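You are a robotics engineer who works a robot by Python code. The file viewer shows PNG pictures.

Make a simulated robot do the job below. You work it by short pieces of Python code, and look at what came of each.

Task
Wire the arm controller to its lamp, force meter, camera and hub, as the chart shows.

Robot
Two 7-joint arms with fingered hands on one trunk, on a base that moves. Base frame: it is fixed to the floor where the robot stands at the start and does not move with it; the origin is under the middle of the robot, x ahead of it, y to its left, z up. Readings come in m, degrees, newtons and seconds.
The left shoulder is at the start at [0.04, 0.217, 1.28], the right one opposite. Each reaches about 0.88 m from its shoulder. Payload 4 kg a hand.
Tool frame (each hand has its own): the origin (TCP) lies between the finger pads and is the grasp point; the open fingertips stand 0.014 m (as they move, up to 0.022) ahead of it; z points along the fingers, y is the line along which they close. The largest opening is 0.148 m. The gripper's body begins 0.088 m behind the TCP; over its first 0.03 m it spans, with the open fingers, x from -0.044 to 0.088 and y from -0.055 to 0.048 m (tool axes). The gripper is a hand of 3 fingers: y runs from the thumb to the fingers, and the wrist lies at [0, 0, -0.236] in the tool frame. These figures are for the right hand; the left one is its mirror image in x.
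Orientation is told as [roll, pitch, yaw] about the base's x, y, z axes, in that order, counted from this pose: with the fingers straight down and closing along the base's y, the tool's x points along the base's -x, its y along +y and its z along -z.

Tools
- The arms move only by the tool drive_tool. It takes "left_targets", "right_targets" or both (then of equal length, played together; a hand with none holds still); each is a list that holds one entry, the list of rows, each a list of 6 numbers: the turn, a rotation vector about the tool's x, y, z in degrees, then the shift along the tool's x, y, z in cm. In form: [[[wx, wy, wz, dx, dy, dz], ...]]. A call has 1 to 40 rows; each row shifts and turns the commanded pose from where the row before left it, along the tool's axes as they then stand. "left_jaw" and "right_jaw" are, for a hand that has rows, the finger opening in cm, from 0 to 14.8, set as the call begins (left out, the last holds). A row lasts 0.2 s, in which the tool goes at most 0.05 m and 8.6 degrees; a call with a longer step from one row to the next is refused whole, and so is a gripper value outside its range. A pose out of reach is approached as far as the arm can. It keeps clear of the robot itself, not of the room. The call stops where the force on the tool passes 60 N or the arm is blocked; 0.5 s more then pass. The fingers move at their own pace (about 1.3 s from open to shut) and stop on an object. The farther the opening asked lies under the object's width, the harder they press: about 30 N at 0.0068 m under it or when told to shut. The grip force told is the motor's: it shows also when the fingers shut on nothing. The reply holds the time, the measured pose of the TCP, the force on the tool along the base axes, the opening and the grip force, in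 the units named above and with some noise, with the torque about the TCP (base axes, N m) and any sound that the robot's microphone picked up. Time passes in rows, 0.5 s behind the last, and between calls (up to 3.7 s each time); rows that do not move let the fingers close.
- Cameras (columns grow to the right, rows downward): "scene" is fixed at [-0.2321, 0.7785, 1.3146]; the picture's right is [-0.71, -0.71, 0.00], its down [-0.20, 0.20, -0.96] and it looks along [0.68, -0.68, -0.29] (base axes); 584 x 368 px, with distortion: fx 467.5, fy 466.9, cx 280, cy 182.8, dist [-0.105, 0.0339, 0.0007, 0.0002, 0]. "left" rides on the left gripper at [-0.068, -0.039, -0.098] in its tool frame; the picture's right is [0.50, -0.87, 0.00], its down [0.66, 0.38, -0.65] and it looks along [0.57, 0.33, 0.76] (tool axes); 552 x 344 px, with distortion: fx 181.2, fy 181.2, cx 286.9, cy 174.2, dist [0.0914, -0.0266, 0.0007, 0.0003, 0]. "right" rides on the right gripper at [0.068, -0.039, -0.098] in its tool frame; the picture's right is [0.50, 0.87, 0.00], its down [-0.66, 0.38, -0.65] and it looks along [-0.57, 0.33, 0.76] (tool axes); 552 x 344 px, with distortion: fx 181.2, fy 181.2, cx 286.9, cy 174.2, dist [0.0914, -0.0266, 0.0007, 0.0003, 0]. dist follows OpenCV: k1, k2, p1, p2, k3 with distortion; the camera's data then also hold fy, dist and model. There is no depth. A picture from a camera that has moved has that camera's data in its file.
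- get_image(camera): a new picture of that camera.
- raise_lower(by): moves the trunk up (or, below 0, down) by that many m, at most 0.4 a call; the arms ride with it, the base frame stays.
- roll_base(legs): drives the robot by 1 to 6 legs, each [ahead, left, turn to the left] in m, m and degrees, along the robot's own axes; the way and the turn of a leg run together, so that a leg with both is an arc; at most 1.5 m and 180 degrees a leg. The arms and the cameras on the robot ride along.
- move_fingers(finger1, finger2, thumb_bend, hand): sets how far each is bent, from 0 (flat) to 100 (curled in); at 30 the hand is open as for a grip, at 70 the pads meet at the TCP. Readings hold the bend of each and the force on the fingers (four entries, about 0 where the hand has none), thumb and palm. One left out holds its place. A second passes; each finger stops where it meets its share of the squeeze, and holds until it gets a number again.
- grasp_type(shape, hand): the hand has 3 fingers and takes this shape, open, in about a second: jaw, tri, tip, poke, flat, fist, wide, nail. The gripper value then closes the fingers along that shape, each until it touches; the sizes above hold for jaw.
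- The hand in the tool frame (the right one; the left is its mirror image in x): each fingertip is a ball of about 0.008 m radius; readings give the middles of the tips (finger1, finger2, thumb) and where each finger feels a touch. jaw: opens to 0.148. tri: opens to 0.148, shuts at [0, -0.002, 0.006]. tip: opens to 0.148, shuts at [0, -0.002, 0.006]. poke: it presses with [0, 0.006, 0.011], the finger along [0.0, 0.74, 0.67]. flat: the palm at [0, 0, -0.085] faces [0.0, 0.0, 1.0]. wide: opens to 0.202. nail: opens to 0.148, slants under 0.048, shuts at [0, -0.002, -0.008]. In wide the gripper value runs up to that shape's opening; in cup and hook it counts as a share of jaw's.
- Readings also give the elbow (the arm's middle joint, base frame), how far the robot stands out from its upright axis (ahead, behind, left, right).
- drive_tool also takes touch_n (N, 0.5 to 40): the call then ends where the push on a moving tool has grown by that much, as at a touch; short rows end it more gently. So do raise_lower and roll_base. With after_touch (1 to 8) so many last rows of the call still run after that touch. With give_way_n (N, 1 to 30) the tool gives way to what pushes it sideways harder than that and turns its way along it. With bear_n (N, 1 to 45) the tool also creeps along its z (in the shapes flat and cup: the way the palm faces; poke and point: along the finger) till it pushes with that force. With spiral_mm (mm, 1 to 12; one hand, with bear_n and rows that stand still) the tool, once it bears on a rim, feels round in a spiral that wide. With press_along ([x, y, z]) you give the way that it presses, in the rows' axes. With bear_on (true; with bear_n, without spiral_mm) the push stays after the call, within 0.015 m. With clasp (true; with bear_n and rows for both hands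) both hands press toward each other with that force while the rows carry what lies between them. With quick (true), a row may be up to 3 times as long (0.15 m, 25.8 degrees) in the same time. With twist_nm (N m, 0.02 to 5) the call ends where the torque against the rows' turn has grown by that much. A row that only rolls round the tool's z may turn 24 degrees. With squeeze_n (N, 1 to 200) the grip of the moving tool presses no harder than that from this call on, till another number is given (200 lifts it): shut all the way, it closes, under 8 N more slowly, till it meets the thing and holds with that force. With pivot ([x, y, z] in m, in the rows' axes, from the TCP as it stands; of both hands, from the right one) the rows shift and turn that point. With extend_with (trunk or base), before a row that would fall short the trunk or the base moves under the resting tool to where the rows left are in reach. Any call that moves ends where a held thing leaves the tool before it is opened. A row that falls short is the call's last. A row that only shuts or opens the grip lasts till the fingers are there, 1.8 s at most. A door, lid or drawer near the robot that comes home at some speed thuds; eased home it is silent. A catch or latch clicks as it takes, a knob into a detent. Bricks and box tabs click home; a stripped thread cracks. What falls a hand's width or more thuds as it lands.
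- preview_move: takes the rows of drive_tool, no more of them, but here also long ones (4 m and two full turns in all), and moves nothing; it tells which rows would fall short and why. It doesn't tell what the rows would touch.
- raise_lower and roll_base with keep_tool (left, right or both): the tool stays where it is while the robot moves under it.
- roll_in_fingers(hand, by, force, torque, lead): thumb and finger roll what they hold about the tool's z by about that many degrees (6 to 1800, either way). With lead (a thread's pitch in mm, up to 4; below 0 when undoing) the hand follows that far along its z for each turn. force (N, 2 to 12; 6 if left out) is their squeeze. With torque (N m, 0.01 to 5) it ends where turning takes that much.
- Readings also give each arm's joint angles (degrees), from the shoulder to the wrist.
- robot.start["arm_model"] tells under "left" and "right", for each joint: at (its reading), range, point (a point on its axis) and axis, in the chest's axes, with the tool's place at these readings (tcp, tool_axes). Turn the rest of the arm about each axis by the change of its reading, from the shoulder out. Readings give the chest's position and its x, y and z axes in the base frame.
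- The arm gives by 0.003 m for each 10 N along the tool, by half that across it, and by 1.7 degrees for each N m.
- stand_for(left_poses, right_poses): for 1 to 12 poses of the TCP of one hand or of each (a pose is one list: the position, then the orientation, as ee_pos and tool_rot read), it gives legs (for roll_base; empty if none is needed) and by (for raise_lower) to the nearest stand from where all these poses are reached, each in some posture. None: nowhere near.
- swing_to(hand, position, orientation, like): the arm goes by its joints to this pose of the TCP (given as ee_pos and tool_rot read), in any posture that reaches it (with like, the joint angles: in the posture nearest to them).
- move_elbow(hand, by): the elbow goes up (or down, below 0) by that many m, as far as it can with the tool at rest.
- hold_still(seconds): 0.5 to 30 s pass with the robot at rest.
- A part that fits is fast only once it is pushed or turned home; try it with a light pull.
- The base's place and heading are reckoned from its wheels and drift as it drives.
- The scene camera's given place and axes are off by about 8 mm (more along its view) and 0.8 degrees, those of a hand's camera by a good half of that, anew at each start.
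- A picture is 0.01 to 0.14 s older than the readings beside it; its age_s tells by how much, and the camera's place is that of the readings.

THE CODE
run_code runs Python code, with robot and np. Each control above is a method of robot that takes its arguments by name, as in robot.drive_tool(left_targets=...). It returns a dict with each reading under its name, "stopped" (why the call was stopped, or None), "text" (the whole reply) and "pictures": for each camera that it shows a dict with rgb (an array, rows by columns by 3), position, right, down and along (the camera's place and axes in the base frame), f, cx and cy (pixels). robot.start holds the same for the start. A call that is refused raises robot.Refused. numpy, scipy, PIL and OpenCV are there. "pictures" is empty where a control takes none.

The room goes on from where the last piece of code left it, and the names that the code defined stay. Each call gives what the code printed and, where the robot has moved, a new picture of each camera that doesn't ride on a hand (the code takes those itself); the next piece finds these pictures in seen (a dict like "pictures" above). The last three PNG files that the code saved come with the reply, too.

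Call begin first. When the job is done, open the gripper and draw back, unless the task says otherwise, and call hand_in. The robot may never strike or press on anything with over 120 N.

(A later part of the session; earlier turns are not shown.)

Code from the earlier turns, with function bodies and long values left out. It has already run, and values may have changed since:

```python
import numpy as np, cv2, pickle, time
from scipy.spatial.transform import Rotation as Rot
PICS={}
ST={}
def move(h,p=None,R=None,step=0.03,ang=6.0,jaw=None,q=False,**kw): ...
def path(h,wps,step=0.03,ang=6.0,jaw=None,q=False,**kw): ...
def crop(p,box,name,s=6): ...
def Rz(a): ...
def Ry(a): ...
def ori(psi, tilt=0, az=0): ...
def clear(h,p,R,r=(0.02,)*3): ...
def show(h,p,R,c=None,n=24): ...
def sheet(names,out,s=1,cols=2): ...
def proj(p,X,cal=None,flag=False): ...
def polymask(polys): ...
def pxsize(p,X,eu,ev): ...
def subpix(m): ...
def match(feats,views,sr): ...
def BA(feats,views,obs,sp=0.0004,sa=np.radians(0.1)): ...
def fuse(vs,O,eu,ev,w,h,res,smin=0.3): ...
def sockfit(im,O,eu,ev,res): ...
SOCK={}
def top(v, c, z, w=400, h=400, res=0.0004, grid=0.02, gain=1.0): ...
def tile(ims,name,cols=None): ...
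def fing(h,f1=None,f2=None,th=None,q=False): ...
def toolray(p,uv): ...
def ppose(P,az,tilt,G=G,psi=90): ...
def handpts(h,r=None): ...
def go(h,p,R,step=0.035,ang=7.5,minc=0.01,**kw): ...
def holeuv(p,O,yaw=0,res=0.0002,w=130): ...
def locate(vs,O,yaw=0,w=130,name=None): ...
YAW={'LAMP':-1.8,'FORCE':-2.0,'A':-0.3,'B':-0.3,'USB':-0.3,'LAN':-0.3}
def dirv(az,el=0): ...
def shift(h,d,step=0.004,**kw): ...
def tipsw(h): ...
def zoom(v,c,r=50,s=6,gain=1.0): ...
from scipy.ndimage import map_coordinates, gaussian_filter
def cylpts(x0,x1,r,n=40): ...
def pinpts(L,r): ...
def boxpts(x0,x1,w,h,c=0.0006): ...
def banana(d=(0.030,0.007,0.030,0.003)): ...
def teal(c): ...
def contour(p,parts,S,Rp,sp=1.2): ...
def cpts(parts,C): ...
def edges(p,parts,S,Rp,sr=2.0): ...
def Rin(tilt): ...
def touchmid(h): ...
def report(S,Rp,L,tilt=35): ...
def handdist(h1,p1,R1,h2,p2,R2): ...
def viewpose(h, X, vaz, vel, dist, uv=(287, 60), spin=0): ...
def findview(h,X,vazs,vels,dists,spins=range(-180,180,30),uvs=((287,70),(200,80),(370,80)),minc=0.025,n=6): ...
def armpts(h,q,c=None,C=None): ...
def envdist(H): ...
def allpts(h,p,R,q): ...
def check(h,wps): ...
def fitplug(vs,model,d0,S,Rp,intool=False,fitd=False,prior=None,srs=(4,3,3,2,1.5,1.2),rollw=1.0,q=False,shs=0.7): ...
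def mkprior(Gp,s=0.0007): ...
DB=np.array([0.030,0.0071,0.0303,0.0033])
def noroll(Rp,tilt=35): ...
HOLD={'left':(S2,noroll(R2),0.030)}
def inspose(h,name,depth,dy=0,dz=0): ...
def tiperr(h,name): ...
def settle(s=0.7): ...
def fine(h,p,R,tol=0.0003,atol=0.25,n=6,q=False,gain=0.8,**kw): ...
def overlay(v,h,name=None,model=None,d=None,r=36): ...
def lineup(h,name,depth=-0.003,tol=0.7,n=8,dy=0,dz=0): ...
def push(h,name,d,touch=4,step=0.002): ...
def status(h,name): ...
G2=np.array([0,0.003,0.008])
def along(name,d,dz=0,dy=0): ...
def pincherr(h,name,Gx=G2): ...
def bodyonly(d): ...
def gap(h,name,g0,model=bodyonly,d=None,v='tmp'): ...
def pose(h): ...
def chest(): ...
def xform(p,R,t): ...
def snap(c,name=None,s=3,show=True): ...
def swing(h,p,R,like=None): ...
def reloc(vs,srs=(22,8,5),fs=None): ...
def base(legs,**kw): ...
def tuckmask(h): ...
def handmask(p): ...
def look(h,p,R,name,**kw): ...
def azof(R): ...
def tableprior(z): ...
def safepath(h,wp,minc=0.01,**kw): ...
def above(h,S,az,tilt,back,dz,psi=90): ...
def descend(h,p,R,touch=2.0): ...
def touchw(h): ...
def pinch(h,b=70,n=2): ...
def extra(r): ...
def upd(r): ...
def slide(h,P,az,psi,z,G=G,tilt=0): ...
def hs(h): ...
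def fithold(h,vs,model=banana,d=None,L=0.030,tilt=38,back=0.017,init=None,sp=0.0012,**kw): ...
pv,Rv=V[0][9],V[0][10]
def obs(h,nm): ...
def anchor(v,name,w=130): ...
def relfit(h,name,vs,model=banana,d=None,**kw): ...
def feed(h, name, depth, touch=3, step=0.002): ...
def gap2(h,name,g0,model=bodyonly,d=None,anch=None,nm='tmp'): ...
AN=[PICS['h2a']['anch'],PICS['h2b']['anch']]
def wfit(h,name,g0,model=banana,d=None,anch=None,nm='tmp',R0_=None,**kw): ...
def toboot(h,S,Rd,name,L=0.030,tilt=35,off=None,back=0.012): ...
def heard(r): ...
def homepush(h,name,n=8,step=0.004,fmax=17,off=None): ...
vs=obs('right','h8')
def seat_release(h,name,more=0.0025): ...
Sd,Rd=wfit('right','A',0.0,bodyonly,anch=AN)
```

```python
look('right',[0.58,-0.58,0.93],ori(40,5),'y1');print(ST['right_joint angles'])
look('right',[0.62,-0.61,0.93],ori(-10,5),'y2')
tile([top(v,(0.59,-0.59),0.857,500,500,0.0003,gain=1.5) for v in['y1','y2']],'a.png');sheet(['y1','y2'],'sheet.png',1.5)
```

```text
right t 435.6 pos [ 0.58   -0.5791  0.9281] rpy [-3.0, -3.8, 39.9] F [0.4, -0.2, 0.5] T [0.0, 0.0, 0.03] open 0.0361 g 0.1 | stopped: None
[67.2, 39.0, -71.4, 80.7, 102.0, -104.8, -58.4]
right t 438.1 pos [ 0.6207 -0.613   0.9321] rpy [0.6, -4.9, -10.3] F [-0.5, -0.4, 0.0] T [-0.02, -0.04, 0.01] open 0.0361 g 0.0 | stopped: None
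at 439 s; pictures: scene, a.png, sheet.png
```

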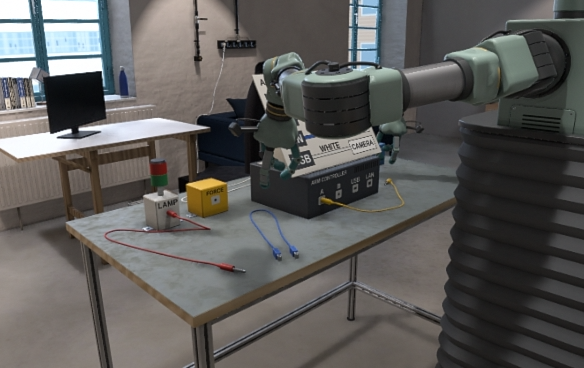

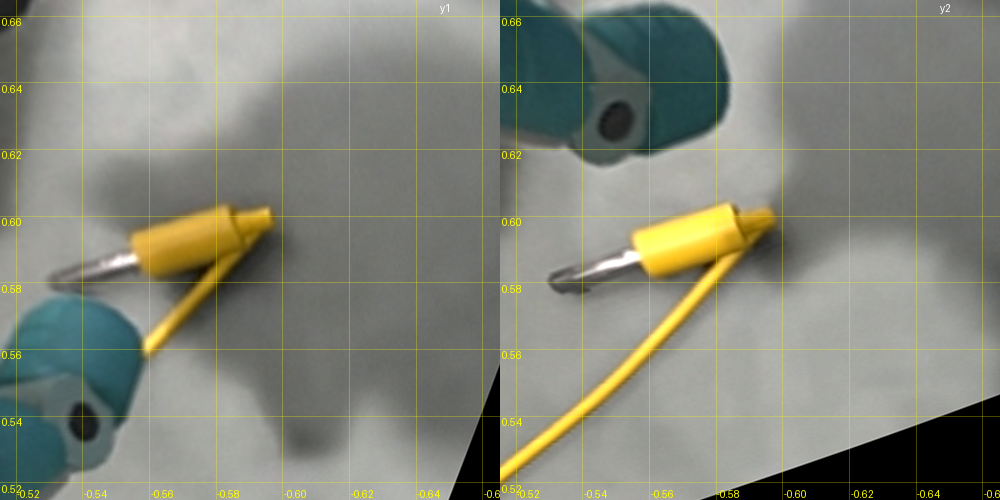

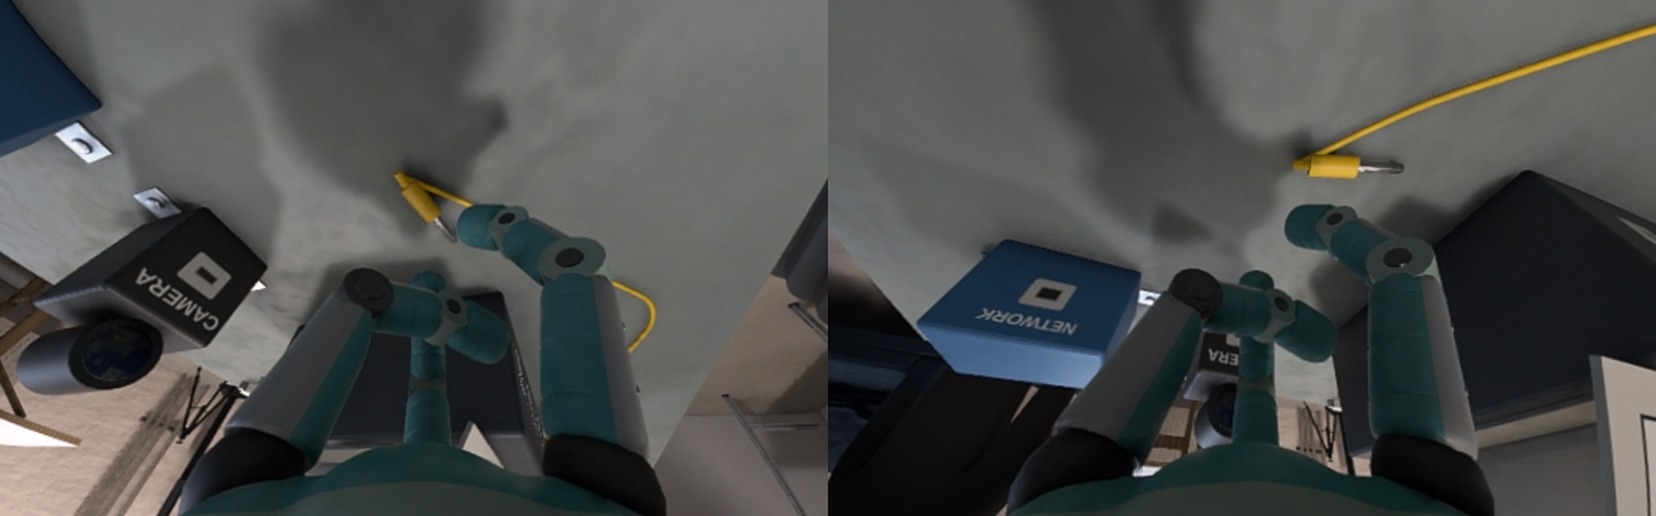

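```python
SY,RY,_=fitplug(['y1','y2'],banana,DB,[0.589,-0.557,0.857],Rz(108),prior=tableprior(0.857),srs=(2,2,1.5,1.2),shs=1.0);az=azof(RY);print(az)
G70=np.array([0,0.005,0.007])
p,R=ppose(SY+dirv(az)*0.012,az,15,G70,-90)
print(clear('right',p,R,None))
fing('right',65,65,q=True)
safepath('right',[(p+[0,0,0.03],R)])
descend('right',p,R,touch=2.0);hs('right')
fing('right',70,70,q=True);hs('right')
shift('right',[0,0,0.003],step=0.002,q=True);settle(0.5);hs('right')
snap('right','g1',2)
```

```text
S [ 588.3 -558.8  856.8] dir [-0.2884  0.9575 -0.0036] d [30.   7.1 30.3  3.3] n [82, 92] med px 0.15 sd [0.62 0.84 0.47 1.   0.78 0.42] shift [[0.1, -0.2], [-0.1, -0.3]]
106.7648675145645
('table', np.float64(0.0012))
hand ('table', 0.031) arm ('chart', 0.071) other arm 0.446 ik err 0.0 q [  64.   31.  -66.   56.  114. -102.  -55.]
right t 441.2 pos [ 0.5867 -0.5547  0.8921] rpy [15.1, 0.1, 16.7] F [-0.8, 0.4, 1.2] T [0.02, -0.03, 0.01] open 0.0355 g 0.1 | stopped: None
  >> ['stopped in row 10 (right hand): the force on the tool changed by as much as was asked; the commanded pose now ']
down err [ 0.2 -2.   0.3] tips z [0.8591 0.8593] F [0.34, -0.06, 1.61] ff [0.1, 1.4, 0.0]
  ff [0.1, 1.4] bend [64.0, 65.0] tips [[17.4, 9.0, 5.9], [-14.9, 9.6, 5.9]] touch [None, [-16.2, 4.0, 15.0]] sep None z [None, 0.8491] F [0.5, 0.0, 1.2]
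  ff [0.7, 4.9] bend [69.0, 69.0] tips [[9.3, 4.3, 6.3], [-7.8, 4.0, 6.2]] touch [[3.4, 3.0, 9.9], [-6.7, 0.8, 13.9]] sep 11.1 z [0.8564, 0.852] F [1.6, 0.2, 4.4]
  ff [1.6, 2.3] bend [69.0, 70.0] tips [[9.7, 4.7, 6.5], [-5.8, 4.2, 6.7]] touch [[2.8, 3.4, 9.8], [-1.1, 3.2, 9.4]] sep 3.9 z [0.858, 0.8583] F [1.0, -0.5, 3.1]
at 449 s; pictures: scene, fit.png, g1.png
```

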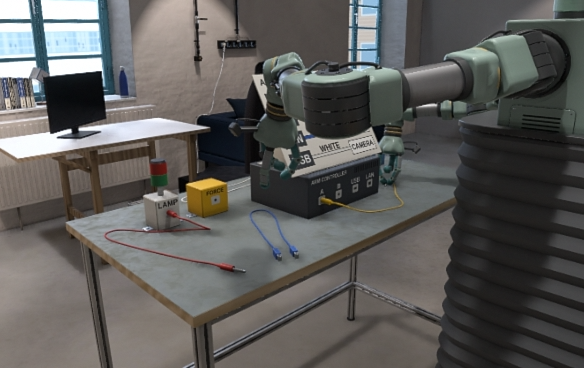

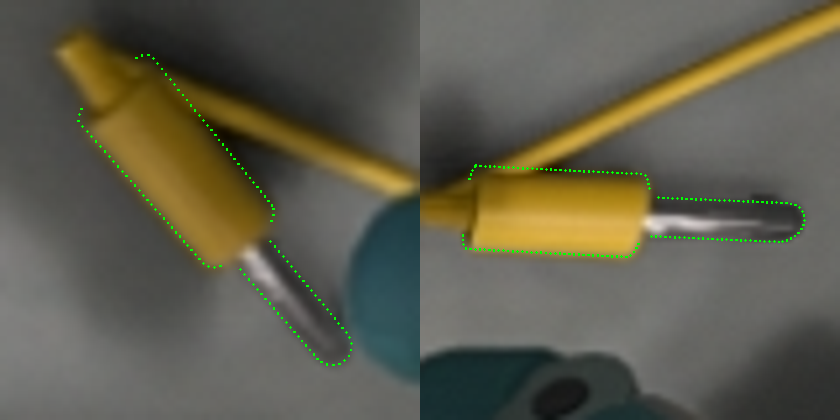

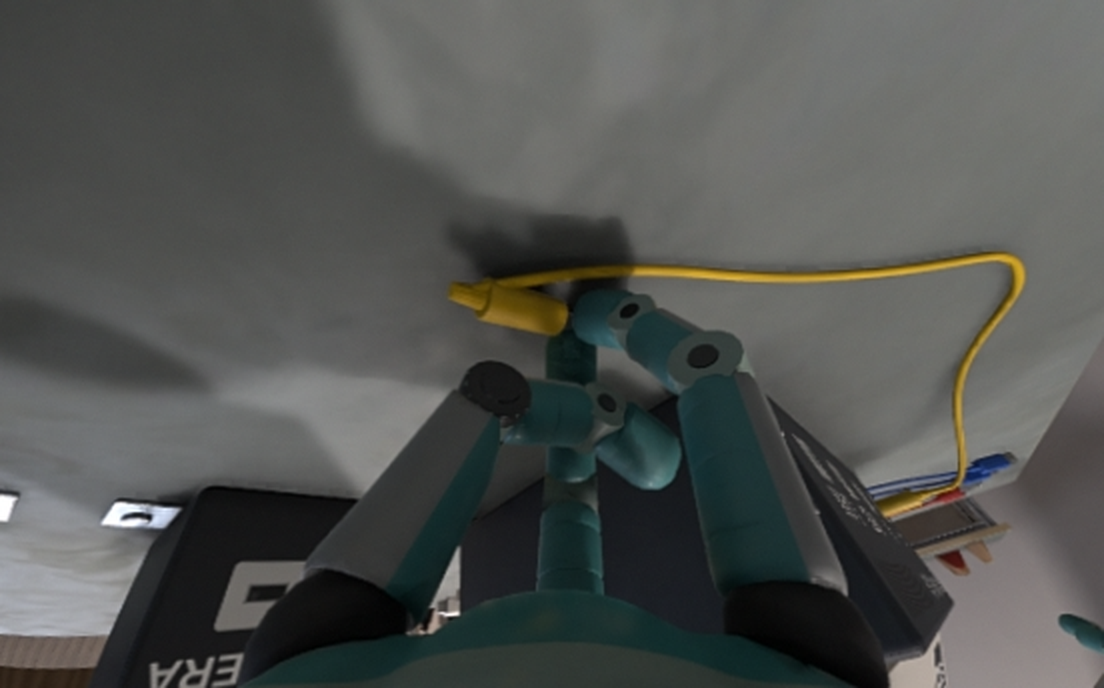

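```python
fing('right',66,66,q=True)
shift('right',[0,0,-0.004],step=0.001,touch_n=2,q=True);shift('right',[0,0,0.001],q=True);settle(0.5);hs('right')
z=pose('right')[0][2]
Cc=SY-dirv(az)*0.024;wp=[]
for a in(90,70,50,30,20):
    p,R=ppose(Cc+dirv(a)*0.038,a,15,G70,-90);p[2]=z;wp.append((p,R))
check('right',wp);path('right',wp,step=0.006,ang=5,touch_n=6);settle(0.5);hs('right')
fing('right',62,62,q=True);shift('right',[0,0,0.04],step=0.01,q=True)
look('right',[0.58,-0.58,0.93],ori(40,5),'y1')
tile([top(v,(0.59,-0.58),0.857,500,500,0.0003,gain=1.5) for v in['y1']],'a.png')
```

```text
>> ['stopped in row 4 (right hand): the force on the tool changed by as much as was asked; the commanded pose now l']
  ff [0.0, 0.1] bend [66.0, 66.0] tips [[13.2, 8.2, 5.6], [-12.7, 8.4, 6.4]] touch None sep None z [None, None] F [0.0, 0.2, 0.7]
hand ('table', 0.001) arm ('chart', 0.061) other arm 0.444 ik err 0.0002 q [ 61.  35. -71.  69.  88. -81.  35.]
right t 457.1 pos [ 0.6259 -0.5705  0.8646] rpy [15.0, 0.5, -70.1] F [-0.2, -0.7, -0.4] T [-0.03, -0.02, 0.01] open 0.0357 g 0.0 | stopped: None
  ff [0.0, 0.0] bend [66.0, 66.0] tips [[13.2, 8.2, 5.6], [-12.7, 8.4, 6.4]] touch None sep None z [None, None] F [0.3, 0.0, 0.6]
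right t 463.3 pos [ 0.5822 -0.5791  0.9311] rpy [-3.6, -3.6, 40.3] F [-0.1, 0.4, 0.2] T [-0.01, 0.01, -0.01] open 0.0366 g 0.0 | stopped: None
at 464 s; pictures: scene, a.png
```

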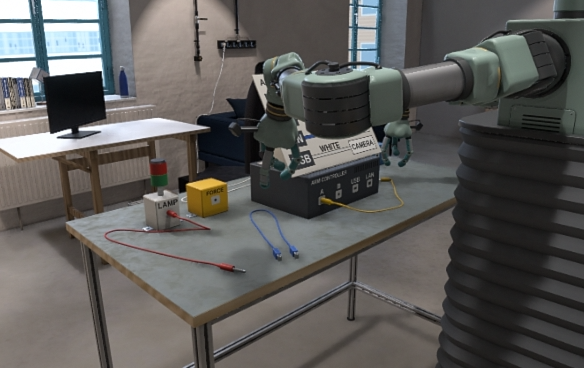

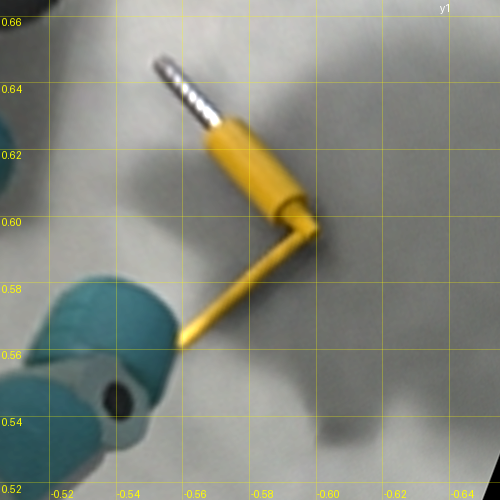

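```python
def grab(h,S,az,tilt,back=0.018,b0=62,b1=65,b2=67.5,lift=0.008,psi=90):
    p,R=above(h,S,az,tilt,back,0.0,psi)
    if abs(ST[h+'_bend'][0]-b0)>0.6: fing(h,b0,b0,q=True)
    descend(h,p,R,touch=2.0)
    fing(h,b1,b1,q=True)
    shift(h,[0,0,-0.006],step=0.001,touch_n=3,q=True);settle(0.5);hs(h)
    fing(h,b2,b2,q=True);hs(h)
    shift(h,[0,0,lift],step=0.002,q=True);settle(0.5);hs(h)
SY,RY,_=fitplug(['y1'],banana,DB,[0.626,-0.570,0.857],Rz(41),prior=tableprior(0.857),srs=(2,2,1.5,1.2));az=azof(RY);print(az)
p,R=above('right',SY,az,25,0.017,0.025)
safepath('right',[(p+[0,0,0.03],ori(80,20,az)),(p,R)]);settle()
snap('right','g0',show=False)
SY,RY,_=fitplug(['g0'],banana,DB,SY,RY,prior=tableprior(0.857),srs=(3,2,1.5,1.2));az=azof(RY);print(az,ST['right_joint angles'])
grab('right',SY,az,25,0.016)
```

```text
S [ 624.  -573.2  856.9] dir [0.7441 0.668  0.0075] d [30.   7.1 30.3  3.3] n [74] med px 0.17 sd [0.42 0.41 0.5  1.   0.94 0.36] shift [[-0.0, -0.0]]
41.917476197772295
hand ('table', 0.025) arm ('chart', 0.083) other arm 0.457 ik err 0.0169 q [  52.   41.  -53.   76.   91.  -81. -172.]
right hand would fall short: row 3 (row 3: joint 7 at its end (1 is at the shoulder); short by 0.004 m and 2.0 degrees; another posture of the arm reaches the last pose; with extend_with the robot looks for a place from which the rows are in reach)
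right fingertips at the last pose, as now bent (base frame): [[0.625, -0.602, 0.884], [0.598, -0.572, 0.885], [0.586, -0.609, 0.917]]
Traceback (most recent call last):
  File "code80", line 12, in <module>
    safepath('right',[(p+[0,0,0.03],ori(80,20,az)),(p,R)]);settle()
    ~~~~~~~~^^^^^^^^^^^^^^^^^^^^^^^^^^^^^^^^^^^^^^^^^^^^^^
  File "code55", line 10, in safepath
    if c<minc or 'every row' not in r['text']: print(r['text']);raise Exception('unsafe path')
                                                                ^^^^^^^^^^^^^^^^^^^^^^^^^^^^^^
Exception: unsafe path
at 464 s; pictures: scene, fit.png
```

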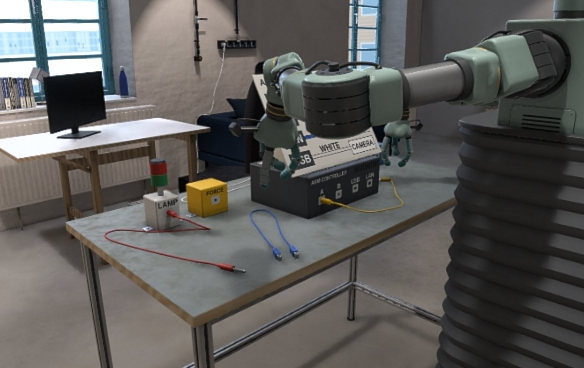

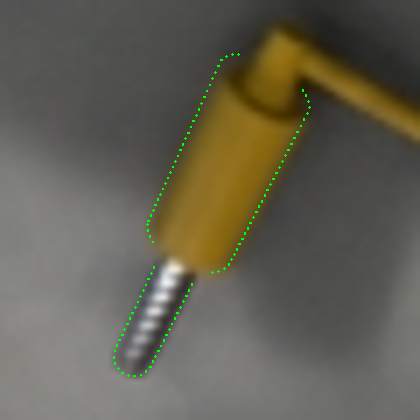

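```python
p,R=above('right',SY,az,0,0.015,0.03,-90)
safepath('right',[(p,R)]);settle()
snap('right','g0',show=False)
SY,RY,_=fitplug(['g0','y1'],banana,DB,SY,RY,prior=tableprior(0.857),srs=(3,2,1.5,1.2),shs=1.0);az=azof(RY);print(az,ST['right_joint angles'])
grab('right',SY,az,0,0.014,b2=67.2,lift=0.005,psi=-90)
z=pose('right')[0][2]
wp=[slide('right',(0.55,-0.56),25,-90,z+0.002),slide('right',(0.485,-0.50),10,-90,z+0.002),slide('right',(0.475,-0.41),0,-90,z+0.002)]
if min(ST['right_finger forces'][:2])>1:
    check('right',wp);r=path('right',wp,step=0.014,ang=5);settle(0.5);hs('right')
snap('scene','s',show=False);crop(PICS['s'],(280,130,480,250),'b.png',5)
```

```text
hand ('table', 0.032) arm ('chart', 0.051) other arm 0.445 ik err 0.0002 q [  69.   31.  -75.   59.  104. -101.   16.]
right t 467.3 pos [ 0.6085 -0.591   0.8952] rpy [-0.3, 0.2, -48.0] F [-0.7, 0.1, -0.5] T [-0.03, -0.02, 0.01] open 0.0366 g 0.0 | stopped: None
S [ 625.5 -571.3  856.6] dir [0.7456 0.6663 0.0064] d [30.   7.1 30.3  3.3] n [54, 76] med px 0.18 sd [0.83 0.78 0.47 1.   0.72 0.34] shift [[0.3, -0.3], [0.2, -1.2]]
41.785554371894015 [69.0, 31.7, -75.0, 60.5, 104.2, -101.7, 16.5]
  >> ['stopped in row 11 (right hand): the force on the tool changed by as much as was asked; the commanded pose now ']
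down err [ 1.8  2.  -1.7] tips z [0.8584 0.858 ] F [-0.01, -0.52, 2.02] ff [0.0, 2.3, 0.0]
  >> ['stopped in row 3 (right hand): the force on the tool changed by as much as was asked; the commanded pose now l']
  ff [0.1, 0.1] bend [65.0, 65.0] tips [[14.7, 10.1, 5.1], [-14.7, 8.7, 5.5]] touch None sep None z [None, None] F [-0.8, 0.1, 0.4]
  ff [5.7, 5.8] bend [67.0, 67.0] tips [[12.1, 4.6, 6.4], [-12.7, 5.8, 5.2]] touch [[6.4, 4.2, 6.4], [-6.8, 7.3, 6.1]] sep 13.6 z [0.8582, 0.8585] F [0.8, 0.1, 0.3]
  ff [5.7, 5.8] bend [67.0, 67.0] tips [[12.1, 4.6, 6.4], [-12.7, 5.8, 5.2]] touch [[5.8, 5.0, 7.3], [-6.6, 7.7, 6.5]] sep 12.7 z [0.8621, 0.8629] F [0.1, -0.6, -0.4]
hand ('table', 0.005) arm ('chart', 0.042) other arm 0.359 ik err 0.0002 q [ 68.  27. -90.  97. 100. -99. 102.]
right t 482.9 pos [ 0.468  -0.4089  0.8732] rpy [0.2, -0.1, -90.2] F [-0.8, 0.1, 0.4] T [-0.03, -0.02, -0.01] open 0.0357 g 5.8 | stopped: None
  ff [5.6, 5.6] bend [68.0, 67.0] tips [[12.1, 4.6, 6.4], [-13.2, 6.8, 5.0]] touch [[5.6, 4.6, 7.7], [-7.5, 7.2, 5.8]] sep 13.5 z [0.865, 0.8669] F [0.1, 0.0, -0.1]
at 483 s; pictures: scene, fit.png, b.png
```

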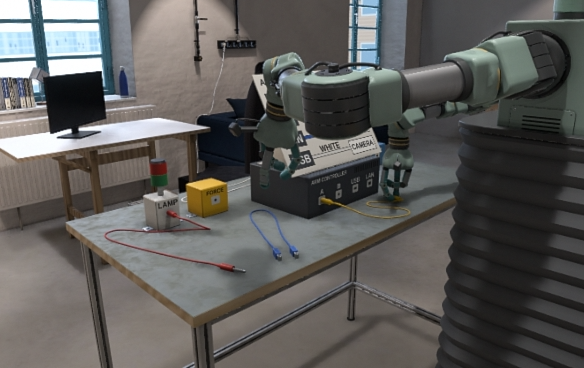

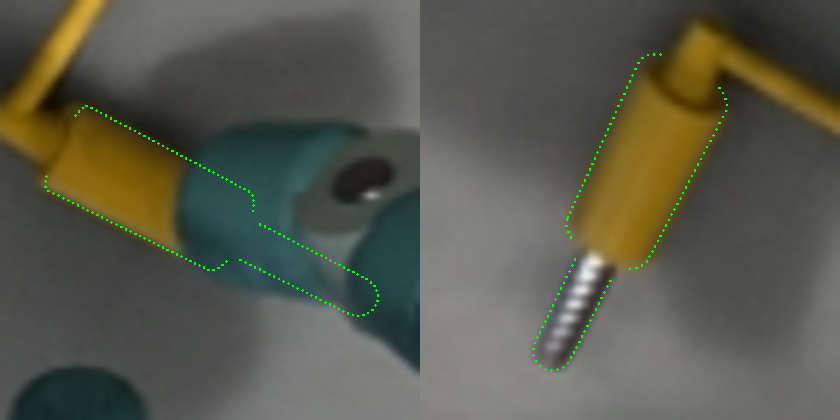

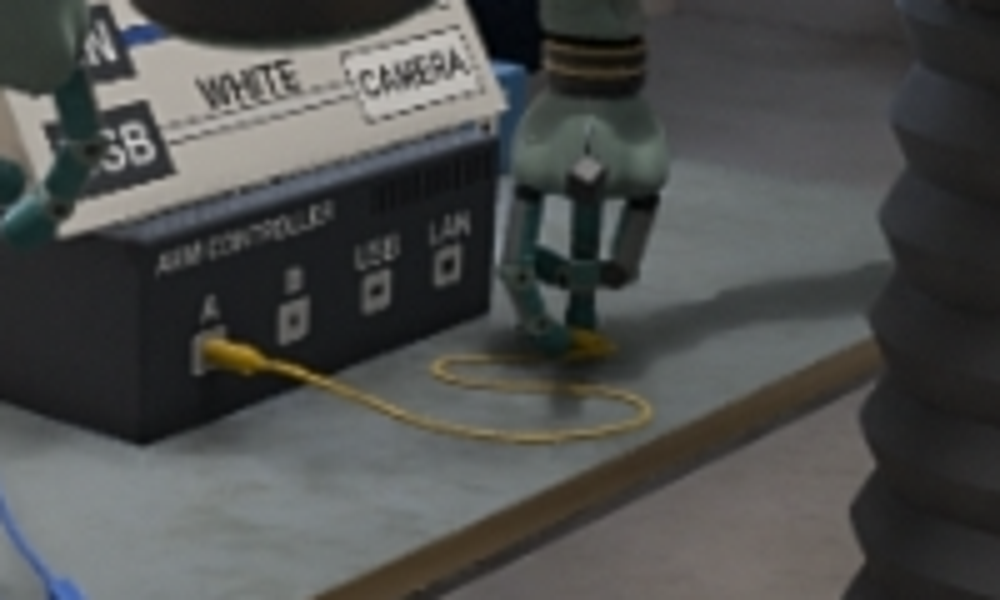

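```python
wp=[slide('right',(0.485,-0.45),-25,-90,z+0.002)]
check('right',wp);r=path('right',wp,step=0.012,ang=5);settle(0.5);hs('right')
snap('right','g1',2);print(ST['right_joint angles'])
tile([top('g1',(0.47,-0.42),0.853,500,500,0.0004,gain=1.5)],'a.png')
p,R=above('left',[0.5,-0.457],-25,38,0.018,0);show('left',p,R)
```

```text
hand ('table', 0.007) arm ('chart', 0.092) other arm 0.359 ik err 0.0001 q [ 69.  31. -91.  96. 100. -97. 121.]
right t 484.9 pos [ 0.479  -0.4474  0.8724] rpy [0.1, 0.1, -115.1] F [0.4, -0.4, -0.5] T [-0.01, 0.01, -0.02] open 0.0358 g 5.6 | stopped: None
  ff [5.6, 5.6] bend [68.0, 67.0] tips [[12.1, 4.6, 6.4], [-13.2, 6.8, 5.0]] touch [[5.7, 5.2, 6.5], [-7.1, 8.3, 5.5]] sep 13.2 z [0.865, 0.866] F [-0.5, 0.8, 0.3]
[69.5, 31.8, -91.4, 98.0, 99.8, -96.4, 122.0]
left [ 0.4863 -0.4506  0.8699] 13
    24 [ 56.   1. -91.  93.  47. -91. -81.] [ 0.34 -0.11  1.07]
    23 [  65.    0. -102.   93.   50.  -86.  -73.] [ 0.37 -0.12  1.12]
at 485 s; pictures: scene, g1.png, a.png
```

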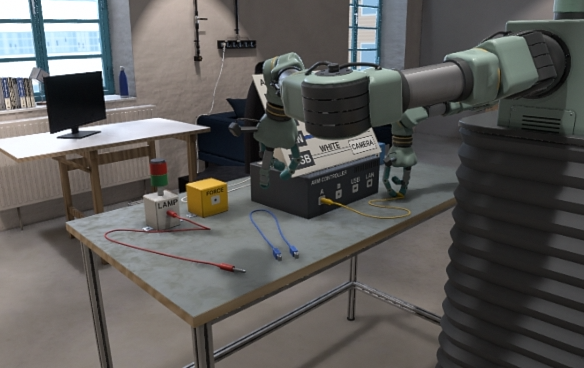

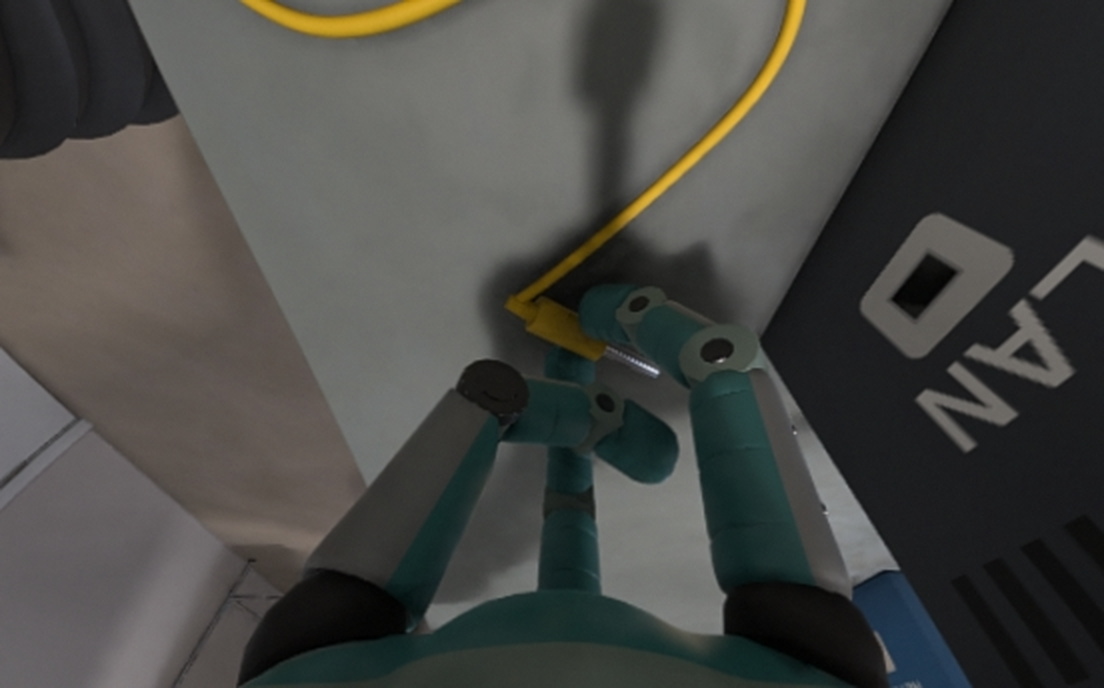

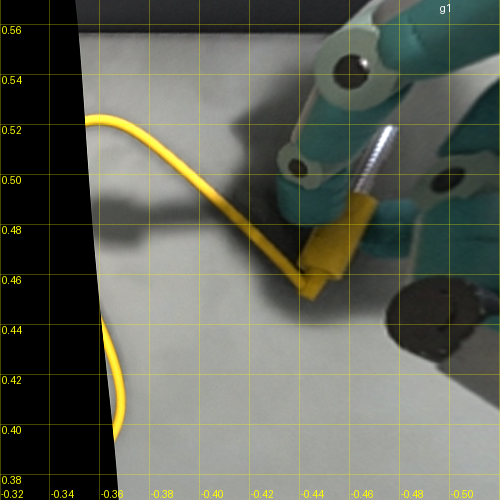

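```python
path('right',[slide('right',(0.492,-0.47),-28,-90,z)],step=0.01,ang=5,q=True)
shift('right',[0,0,-0.008],step=0.002,touch_n=2,q=True)
fing('right',61,61,q=True)
shift('right',[0,0,0.05],step=0.012,q=True)
safepath('right',[([0.48,-0.62,0.97],ori(-40,0)),([0.5,-0.74,1.02],ori(60,20,20))],ang=8)
SY=np.array([0.505,-0.477,0.857]);az=-28
fing('left',62,62,q=True)
p,R=above('left',SY,az,38,0.018,0.028)
safepath('left',[([0.47,-0.1,1.0],ori(90,25,-15)),([0.47,-0.35,0.97],ori(90,30,-25)),(p,R)]);settle()
snap('left','g0',show=False);print(ST['left_joint angles'])
tile([top('g0',SY[:2],0.857,440,440,0.0003,gain=1.5)],'a.png')
```

```text
>> ['stopped in row 4 (right hand): the force on the tool changed by as much as was asked; the commanded pose now l']
hand ('ctrl', 0.02) arm ('chart', 0.107) other arm 0.413 ik err 0.0 q [  56.   71.  -53.  101.  106.  -91. -118.]
right t 497.7 pos [ 0.4996 -0.7412  1.0215] rpy [-17.7, -9.9, 81.5] F [-0.2, 0.6, 0.0] T [-0.01, 0.02, 0.0] open 0.0363 g 0.1 | stopped: None
hand ('table', 0.028) arm ('table', 0.16) other arm 0.217 ik err 0.0 q [ 56.  -1. -86.  93.  50. -93. -87.]
left t 504.4 pos [ 0.4921 -0.4678  0.8975] rpy [-37.9, -0.3, 61.8] F [-0.1, -0.1, -0.2] T [0.0, -0.03, 0.04] open 0.0365 g 0.0 | stopped: None
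[56.7, 0.1, -87.3, 94.7, 50.3, -94.1, -85.2]
at 505 s; pictures: scene, a.png
```

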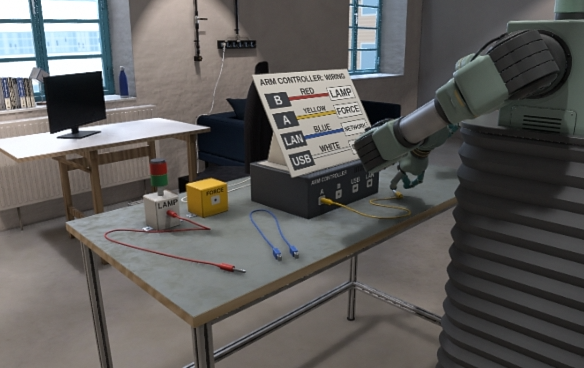

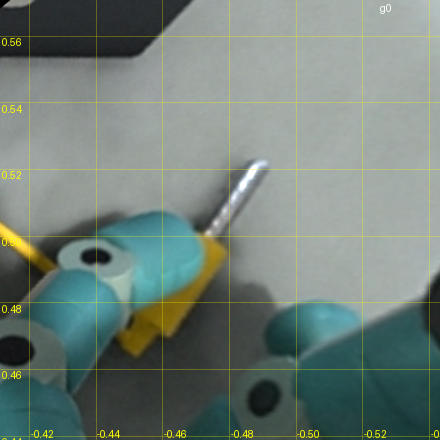

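```python
SY,RY,_=fitplug(['g0'],banana,DB,[0.499,-0.4735,0.857],Rz(-35),prior=tableprior(0.857),srs=(3,2,1.5,1.2));az=azof(RY);print(az)
grab('left',SY,az,38,0.018)
snap('left','g2',show=False)
if min(ST['left_finger forces'][:2])>1: fithold('left',['g2'])
```

```text
S [ 498.  -472.2  856.9] dir [ 0.8191 -0.5736  0.0012] d [30.   7.1 30.3  3.3] n [66] med px 0.05 sd [0.24 0.34 0.49 1.   0.94 0.54] shift [[-0.0, -0.0]]
-35.001204967380296
  >> ['stopped in row 11 (left hand): the force on the tool changed by as much as was asked; the commanded pose now l']
down err [ 0.9 -0.4  0.5] tips z [0.859  0.8588] F [0.1, -0.15, 2.87] ff [0.9, 0.9, 0.1]
  >> ['stopped in row 6 (left hand): the force on the tool changed by as much as was asked; the commanded pose now li']
  ff [2.7, 2.0] bend [65.0, 64.0] tips [[-14.2, 9.5, 7.5], [15.5, 8.8, 6.5]] touch [[-9.7, 13.0, 14.8], [12.0, 13.4, 15.9]] sep 21.7 z [0.8492, 0.848] F [1.2, 1.2, 5.1]
  ff [6.4, 6.4] bend [67.0, 68.0] tips [[-13.0, 4.2, 6.0], [12.7, 5.1, 5.6]] touch [[-7.0, 4.7, 6.4], [7.2, 6.1, 6.8]] sep 14.3 z [0.8609, 0.8597] F [-0.1, 0.5, 0.0]
  ff [6.5, 6.4] bend [67.0, 67.0] tips [[-12.3, 5.2, 5.2], [13.0, 5.1, 5.7]] touch [[-7.6, 6.1, 6.8], [7.1, 6.1, 7.1]] sep 14.7 z [0.8665, 0.8663] F [-1.0, -0.1, 0.1]
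S [ 0.4 -7.3 19. ] dir [-0.0032 -0.7915  0.6112] d [30.   7.1 30.3  3.3] n [85] med px 0.12 sd [0.34 0.2  0.56 1.   0.85 0.59] shift [[-0.0, -0.0]]
tip(tool) mm [  0.3 -31.1  37.3] roll -0.1 pitch-up 0.3 yaw 0.2
pinch [-18.    0.7   1.3]
at 517 s; pictures: scene, fit.png
```

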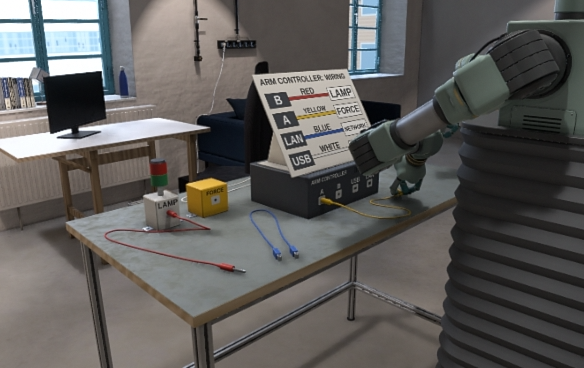

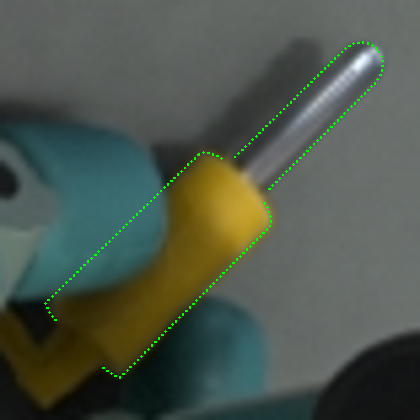

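```python
p,R=inspose('left','FORCE',-0.025)
wp=[(pose('left')[0]+[-0.01,0,0.05],ori(90,30,-25)),([0.46,-0.33,0.98],ori(90,20,0)),([0.46,-0.12,0.99],ori(90,20,10)),([0.5,0.02,0.96],ori(90,25,10)),([0.62,0.035,0.92],ori(90,35,0)),(p,R)]
safepath('left',wp,minc=0.004,step=0.02,ang=5);settle();hs('left');print(ST['left_joint angles'])
snap('left','h0',2)
snap('scene','s',show=False);crop(PICS['s'],(130,130,430,300),'b.png',4)
```

```text
hand ('table', 0.015) arm ('chart', 0.071) other arm 0.208 ik err 0.0002 q [  57.   40.  -62.   69.   64.  -60. -136.]
left t 526.5 pos [0.7069 0.0339 0.9039] rpy [-37.4, 0.1, 87.6] F [-0.1, -0.2, 1.1] T [0.0, -0.01, 0.02] open 0.0361 g 5.9 | stopped: None
  ff [6.0, 6.2] bend [67.0, 67.0] tips [[-10.9, 6.1, 5.9], [12.5, 4.9, 6.1]] touch [[-6.2, 6.6, 6.3], [7.0, 6.7, 7.2]] sep 13.2 z [0.8942, 0.8934] F [-0.3, -0.4, 0.9]
[56.6, 41.0, -62.5, 70.0, 64.5, -59.7, -135.1]
at 527 s; pictures: scene, h0.png, b.png
```

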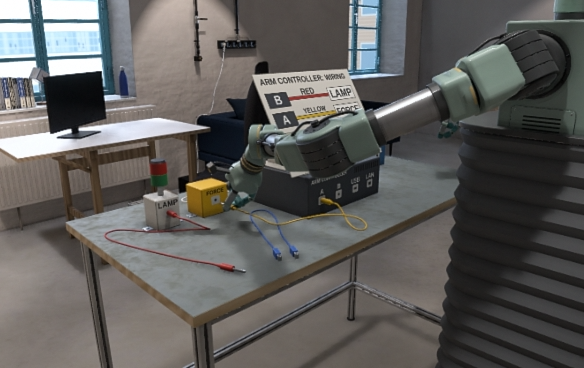

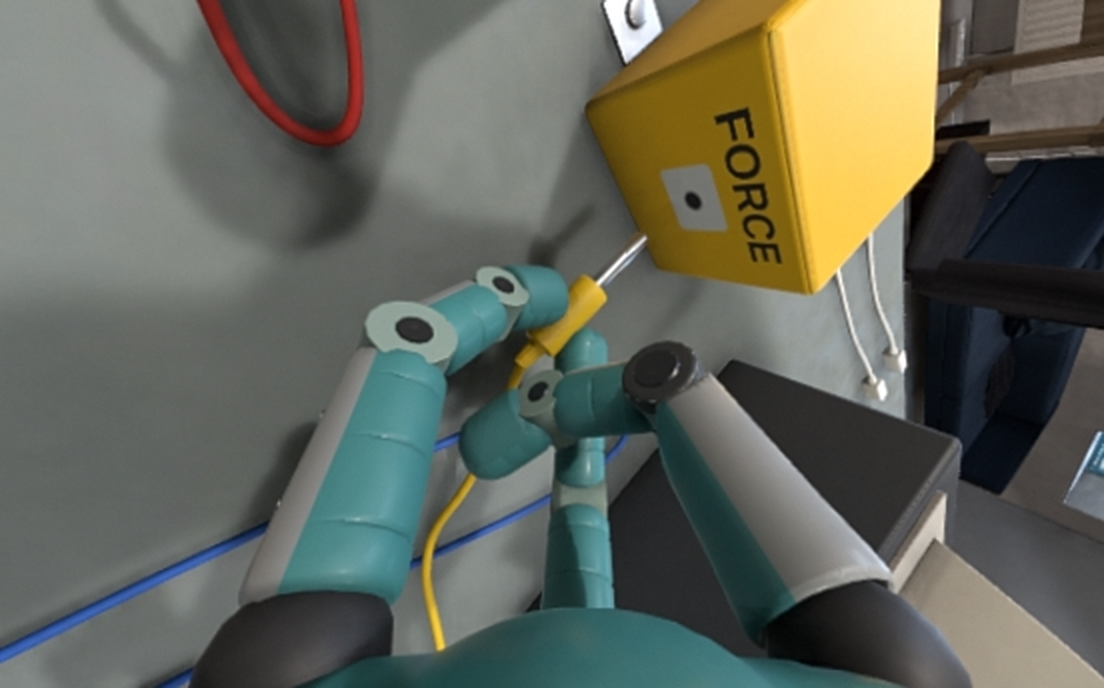

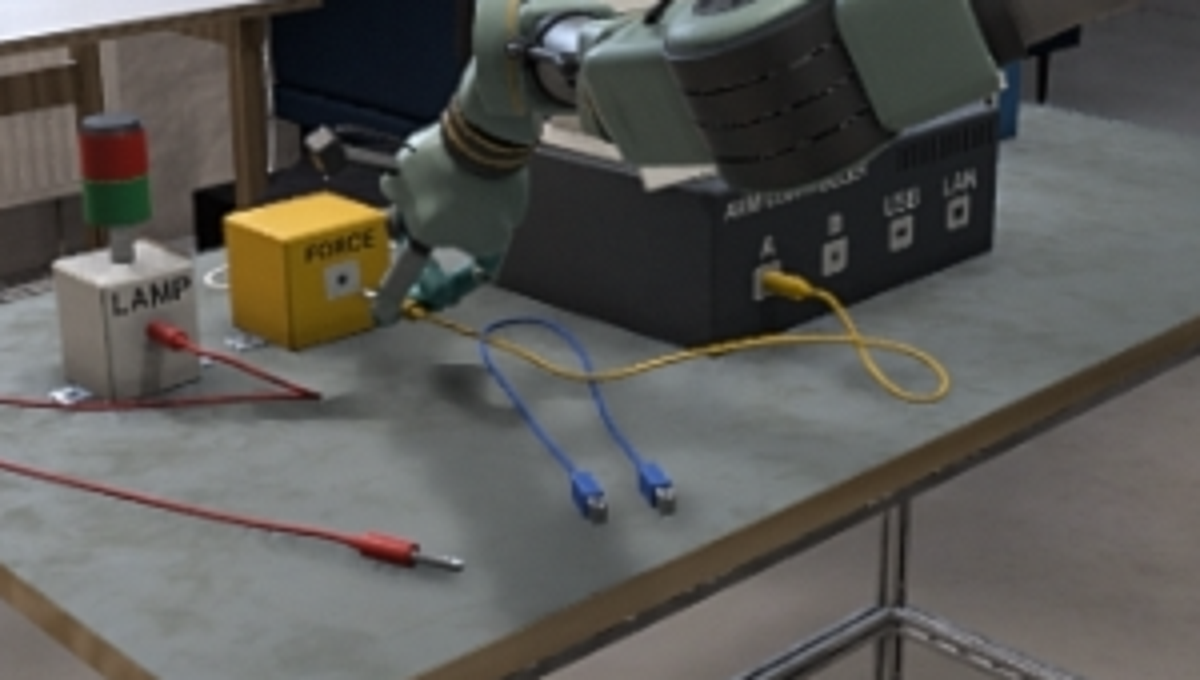

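```python
HOLD.pop('left0',None)
relfit('left','FORCE',['h0'])
lineup('left','FORCE',-0.008,tol=1.2);settle(0.5)
snap('left','h1',show=False);relfit('left','FORCE',['h1']);hs('left')
P=snap('scene','sb',show=False);P['held']=pose('left');anchor('sb','FORCE')
tile([overlay('h1','left','FORCE'),overlay('sb','left','FORCE',r=14)],'a.png')
```

```text
h0 anchor mm [-0.6 -1.2  0.2] hole [7.6 7.4]
S [721.6  31.8 891.7] dir [ 0.9895 -0.124  -0.0747] d [30.   7.1 30.3  3.3] n [61] med px 0.26 sd [0.35 0.46 0.72 1.   0.94 0.66] shift [[-0.0, -0.0]]
tip rel socket [-24.3  -3.2  -6.1] roll -0.4 pitch-up -4.3 yaw -5.1
[[-16.3, -3.2, -6.1], [0.9, -1.3, 0.7], [-0.9, 0.0, -0.6]]
h1 anchor mm [ 0.8 -0.8  1.2] hole [7.6 7.4]
S [736.8  31.9 894.9] dir [ 0.9969 -0.0618 -0.0483] d [30.   7.1 30.3  3.3] n [57] med px 0.2 sd [0.45 0.44 0.73 1.   0.91 0.62] shift [[-0.0, -0.0]]
tip rel socket [-8.9 -0.6 -2.2] roll -0.2 pitch-up -2.8 yaw -1.5
  ff [6.2, 6.1] bend [67.0, 67.0] tips [[-10.9, 6.1, 5.9], [12.5, 4.9, 6.1]] touch [[-6.1, 7.5, 5.7], [6.5, 6.6, 7.4]] sep 12.7 z [0.8956, 0.895] F [0.6, 0.7, -1.2]
sb anchor mm [-0.4 -0.9  0.6] hole [10.6 11. ]
at 530 s; pictures: scene, fit.png, a.png
```

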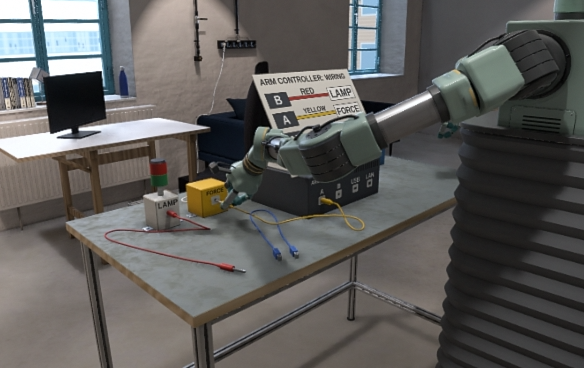

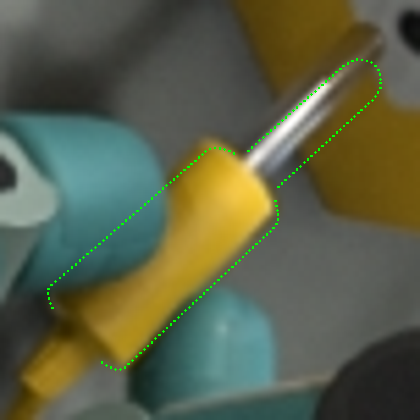

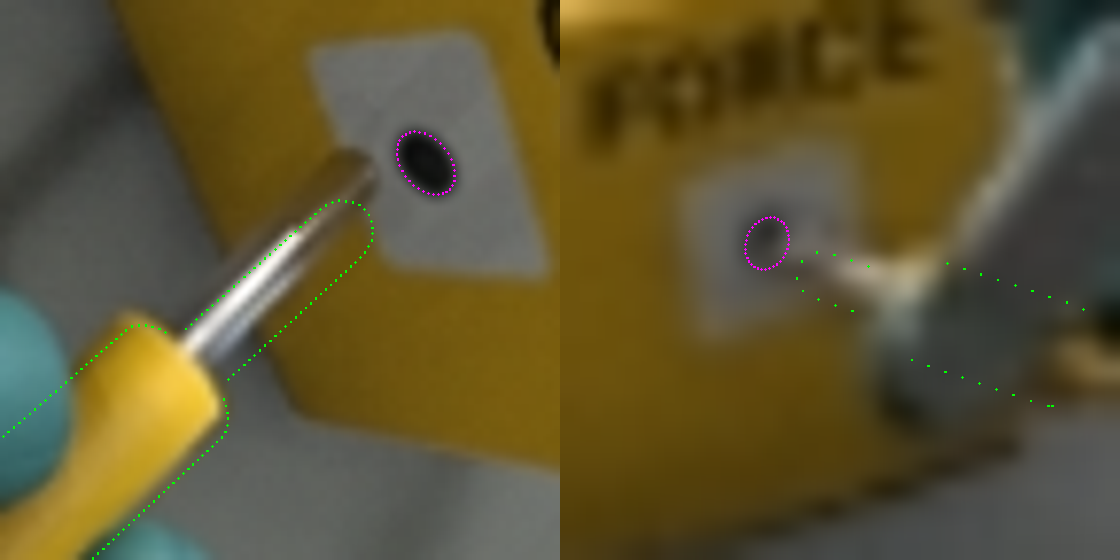

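```python
def edgescore(p,parts,S,Rp):
    C=contour(p,parts,S,Rp,1.0)
    if 'sm' not in p: p['sm']=gaussian_filter(p['rgb'].astype(float),(0.4,0.4,0))
    uv=proj(p,cpts(parts,C)@Rp.T+S);N=np.array([c[4] for c in C]);f=lambda Q:np.stack([map_coordinates(p['sm'][...,c],[Q[:,1],Q[:,0]],order=1,mode='nearest') for c in range(3)],-1)
    a,b=f(uv-N*0.7),f(uv+N*0.7);g=np.linalg.norm(a-b,axis=1);ok=~(teal(a)|teal(b))
    return np.minimum(g[ok],14).sum()/max(1,ok.sum()+5)
def gridinit(vs,parts,S,Rp,piv,ang=8,da=2,tr=(0,),n=1):
    best=[]
    for dy in np.arange(-ang,ang+.1,da):
        for dp in np.arange(-ang,ang+.1,da):
            R1=Rp@Rz(dy)@Ry(dp)
            for dx in tr:
                S1=piv+R1@(Rp.T@(S-piv))+R1[:,0]*dx
                best.append((sum(edgescore(PICS[v],parts,S1,R1) for v in vs),dy,dp,dx,S1,R1))
    best.sort(key=lambda x:-x[0]);print('init',[tuple(np.round(b[:4],3)) for b in best[:3]].__repr__().replace('np.float64',''));return best[0][4:]
def relfit(h,name,vs,model=banana,d=None,grid=True,useprior=False,**kw):
    d=DB if d is None else d
    for v in vs:
        if 'anch' not in PICS[v]: anchor(v,name,130 if model is banana else 170)
    t,R=PICS[vs[0]]['tcp'];S,Rp,L=HOLD.get(h+'0',HOLD[h]);e=PICS[vs[0]].get('anch',np.zeros(3));Gw=R@touchmid(h)+t+e
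    pr=mkprior(Gw,0.0012) if len(vs)==1 or useprior else None
    Sw,Rw=R@S+t+e,R@Rp
    if grid: Sw,Rw=gridinit(vs,model(d),Sw,Rw,Sw+Rw[:,0]*((Gw-Sw)@Rw[:,0]),tr=(-0.0015,0,0.0015))
    Sw,Rw,_=fitplug(vs,model,d,Sw,Rw,shs=0.15,prior=pr,srs=(1.6,1.4,1.2,1.2),**kw)
    Rp=R.T@Rw;HOLD[h+'0']=(R.T@(Sw-t-e),Rp,L);HOLD[h]=(R.T@(Sw-t),noroll(Rp) if model is banana else Rp,L)
    eul=Rot.from_matrix(Rz(YAW[name]).T@Rw).as_euler('xyz',degrees=True)
    print('tip rel socket',tiperr(h,name).round(1),'roll %.1f pitch-up %.1f yaw %.1f'%(eul[0],-eul[1],eul[2]),'in hand:',end=' ');report(HOLD[h+'0'][0],Rp,L,38)
HOLD['left0']=(np.array([0.4,-7.3,19.])/1000,Rin(38),0.03)
relfit('left','FORCE',['h1'])
tile([overlay('h1','left','FORCE'),overlay('sb','left','FORCE',r=14)],'a.png')
```

```text
init [((12.584), (4.0), (0.0), (0.0)), ((12.536), (2.0), (2.0), (0.0)), ((12.494), (0.0), (6.0), (0.002))]
S [736.7  34.5 895.8] dir [0.9945 0.0811 0.0664] d [30.   7.1 30.3  3.3] n [89] med px 0.13 sd [0.34 0.35 0.56 1.   0.82 0.55] shift [[-0.0, -0.0]]
tip rel socket [-9.4  6.2  2.2] roll -0.3 pitch-up 3.8 yaw 6.7 in hand: tip(tool) mm [ -2.  -30.1  38. ] roll -0.1 pitch-up 0.0 yaw 1.5
at 530 s; pictures: fit.png, a.png
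```

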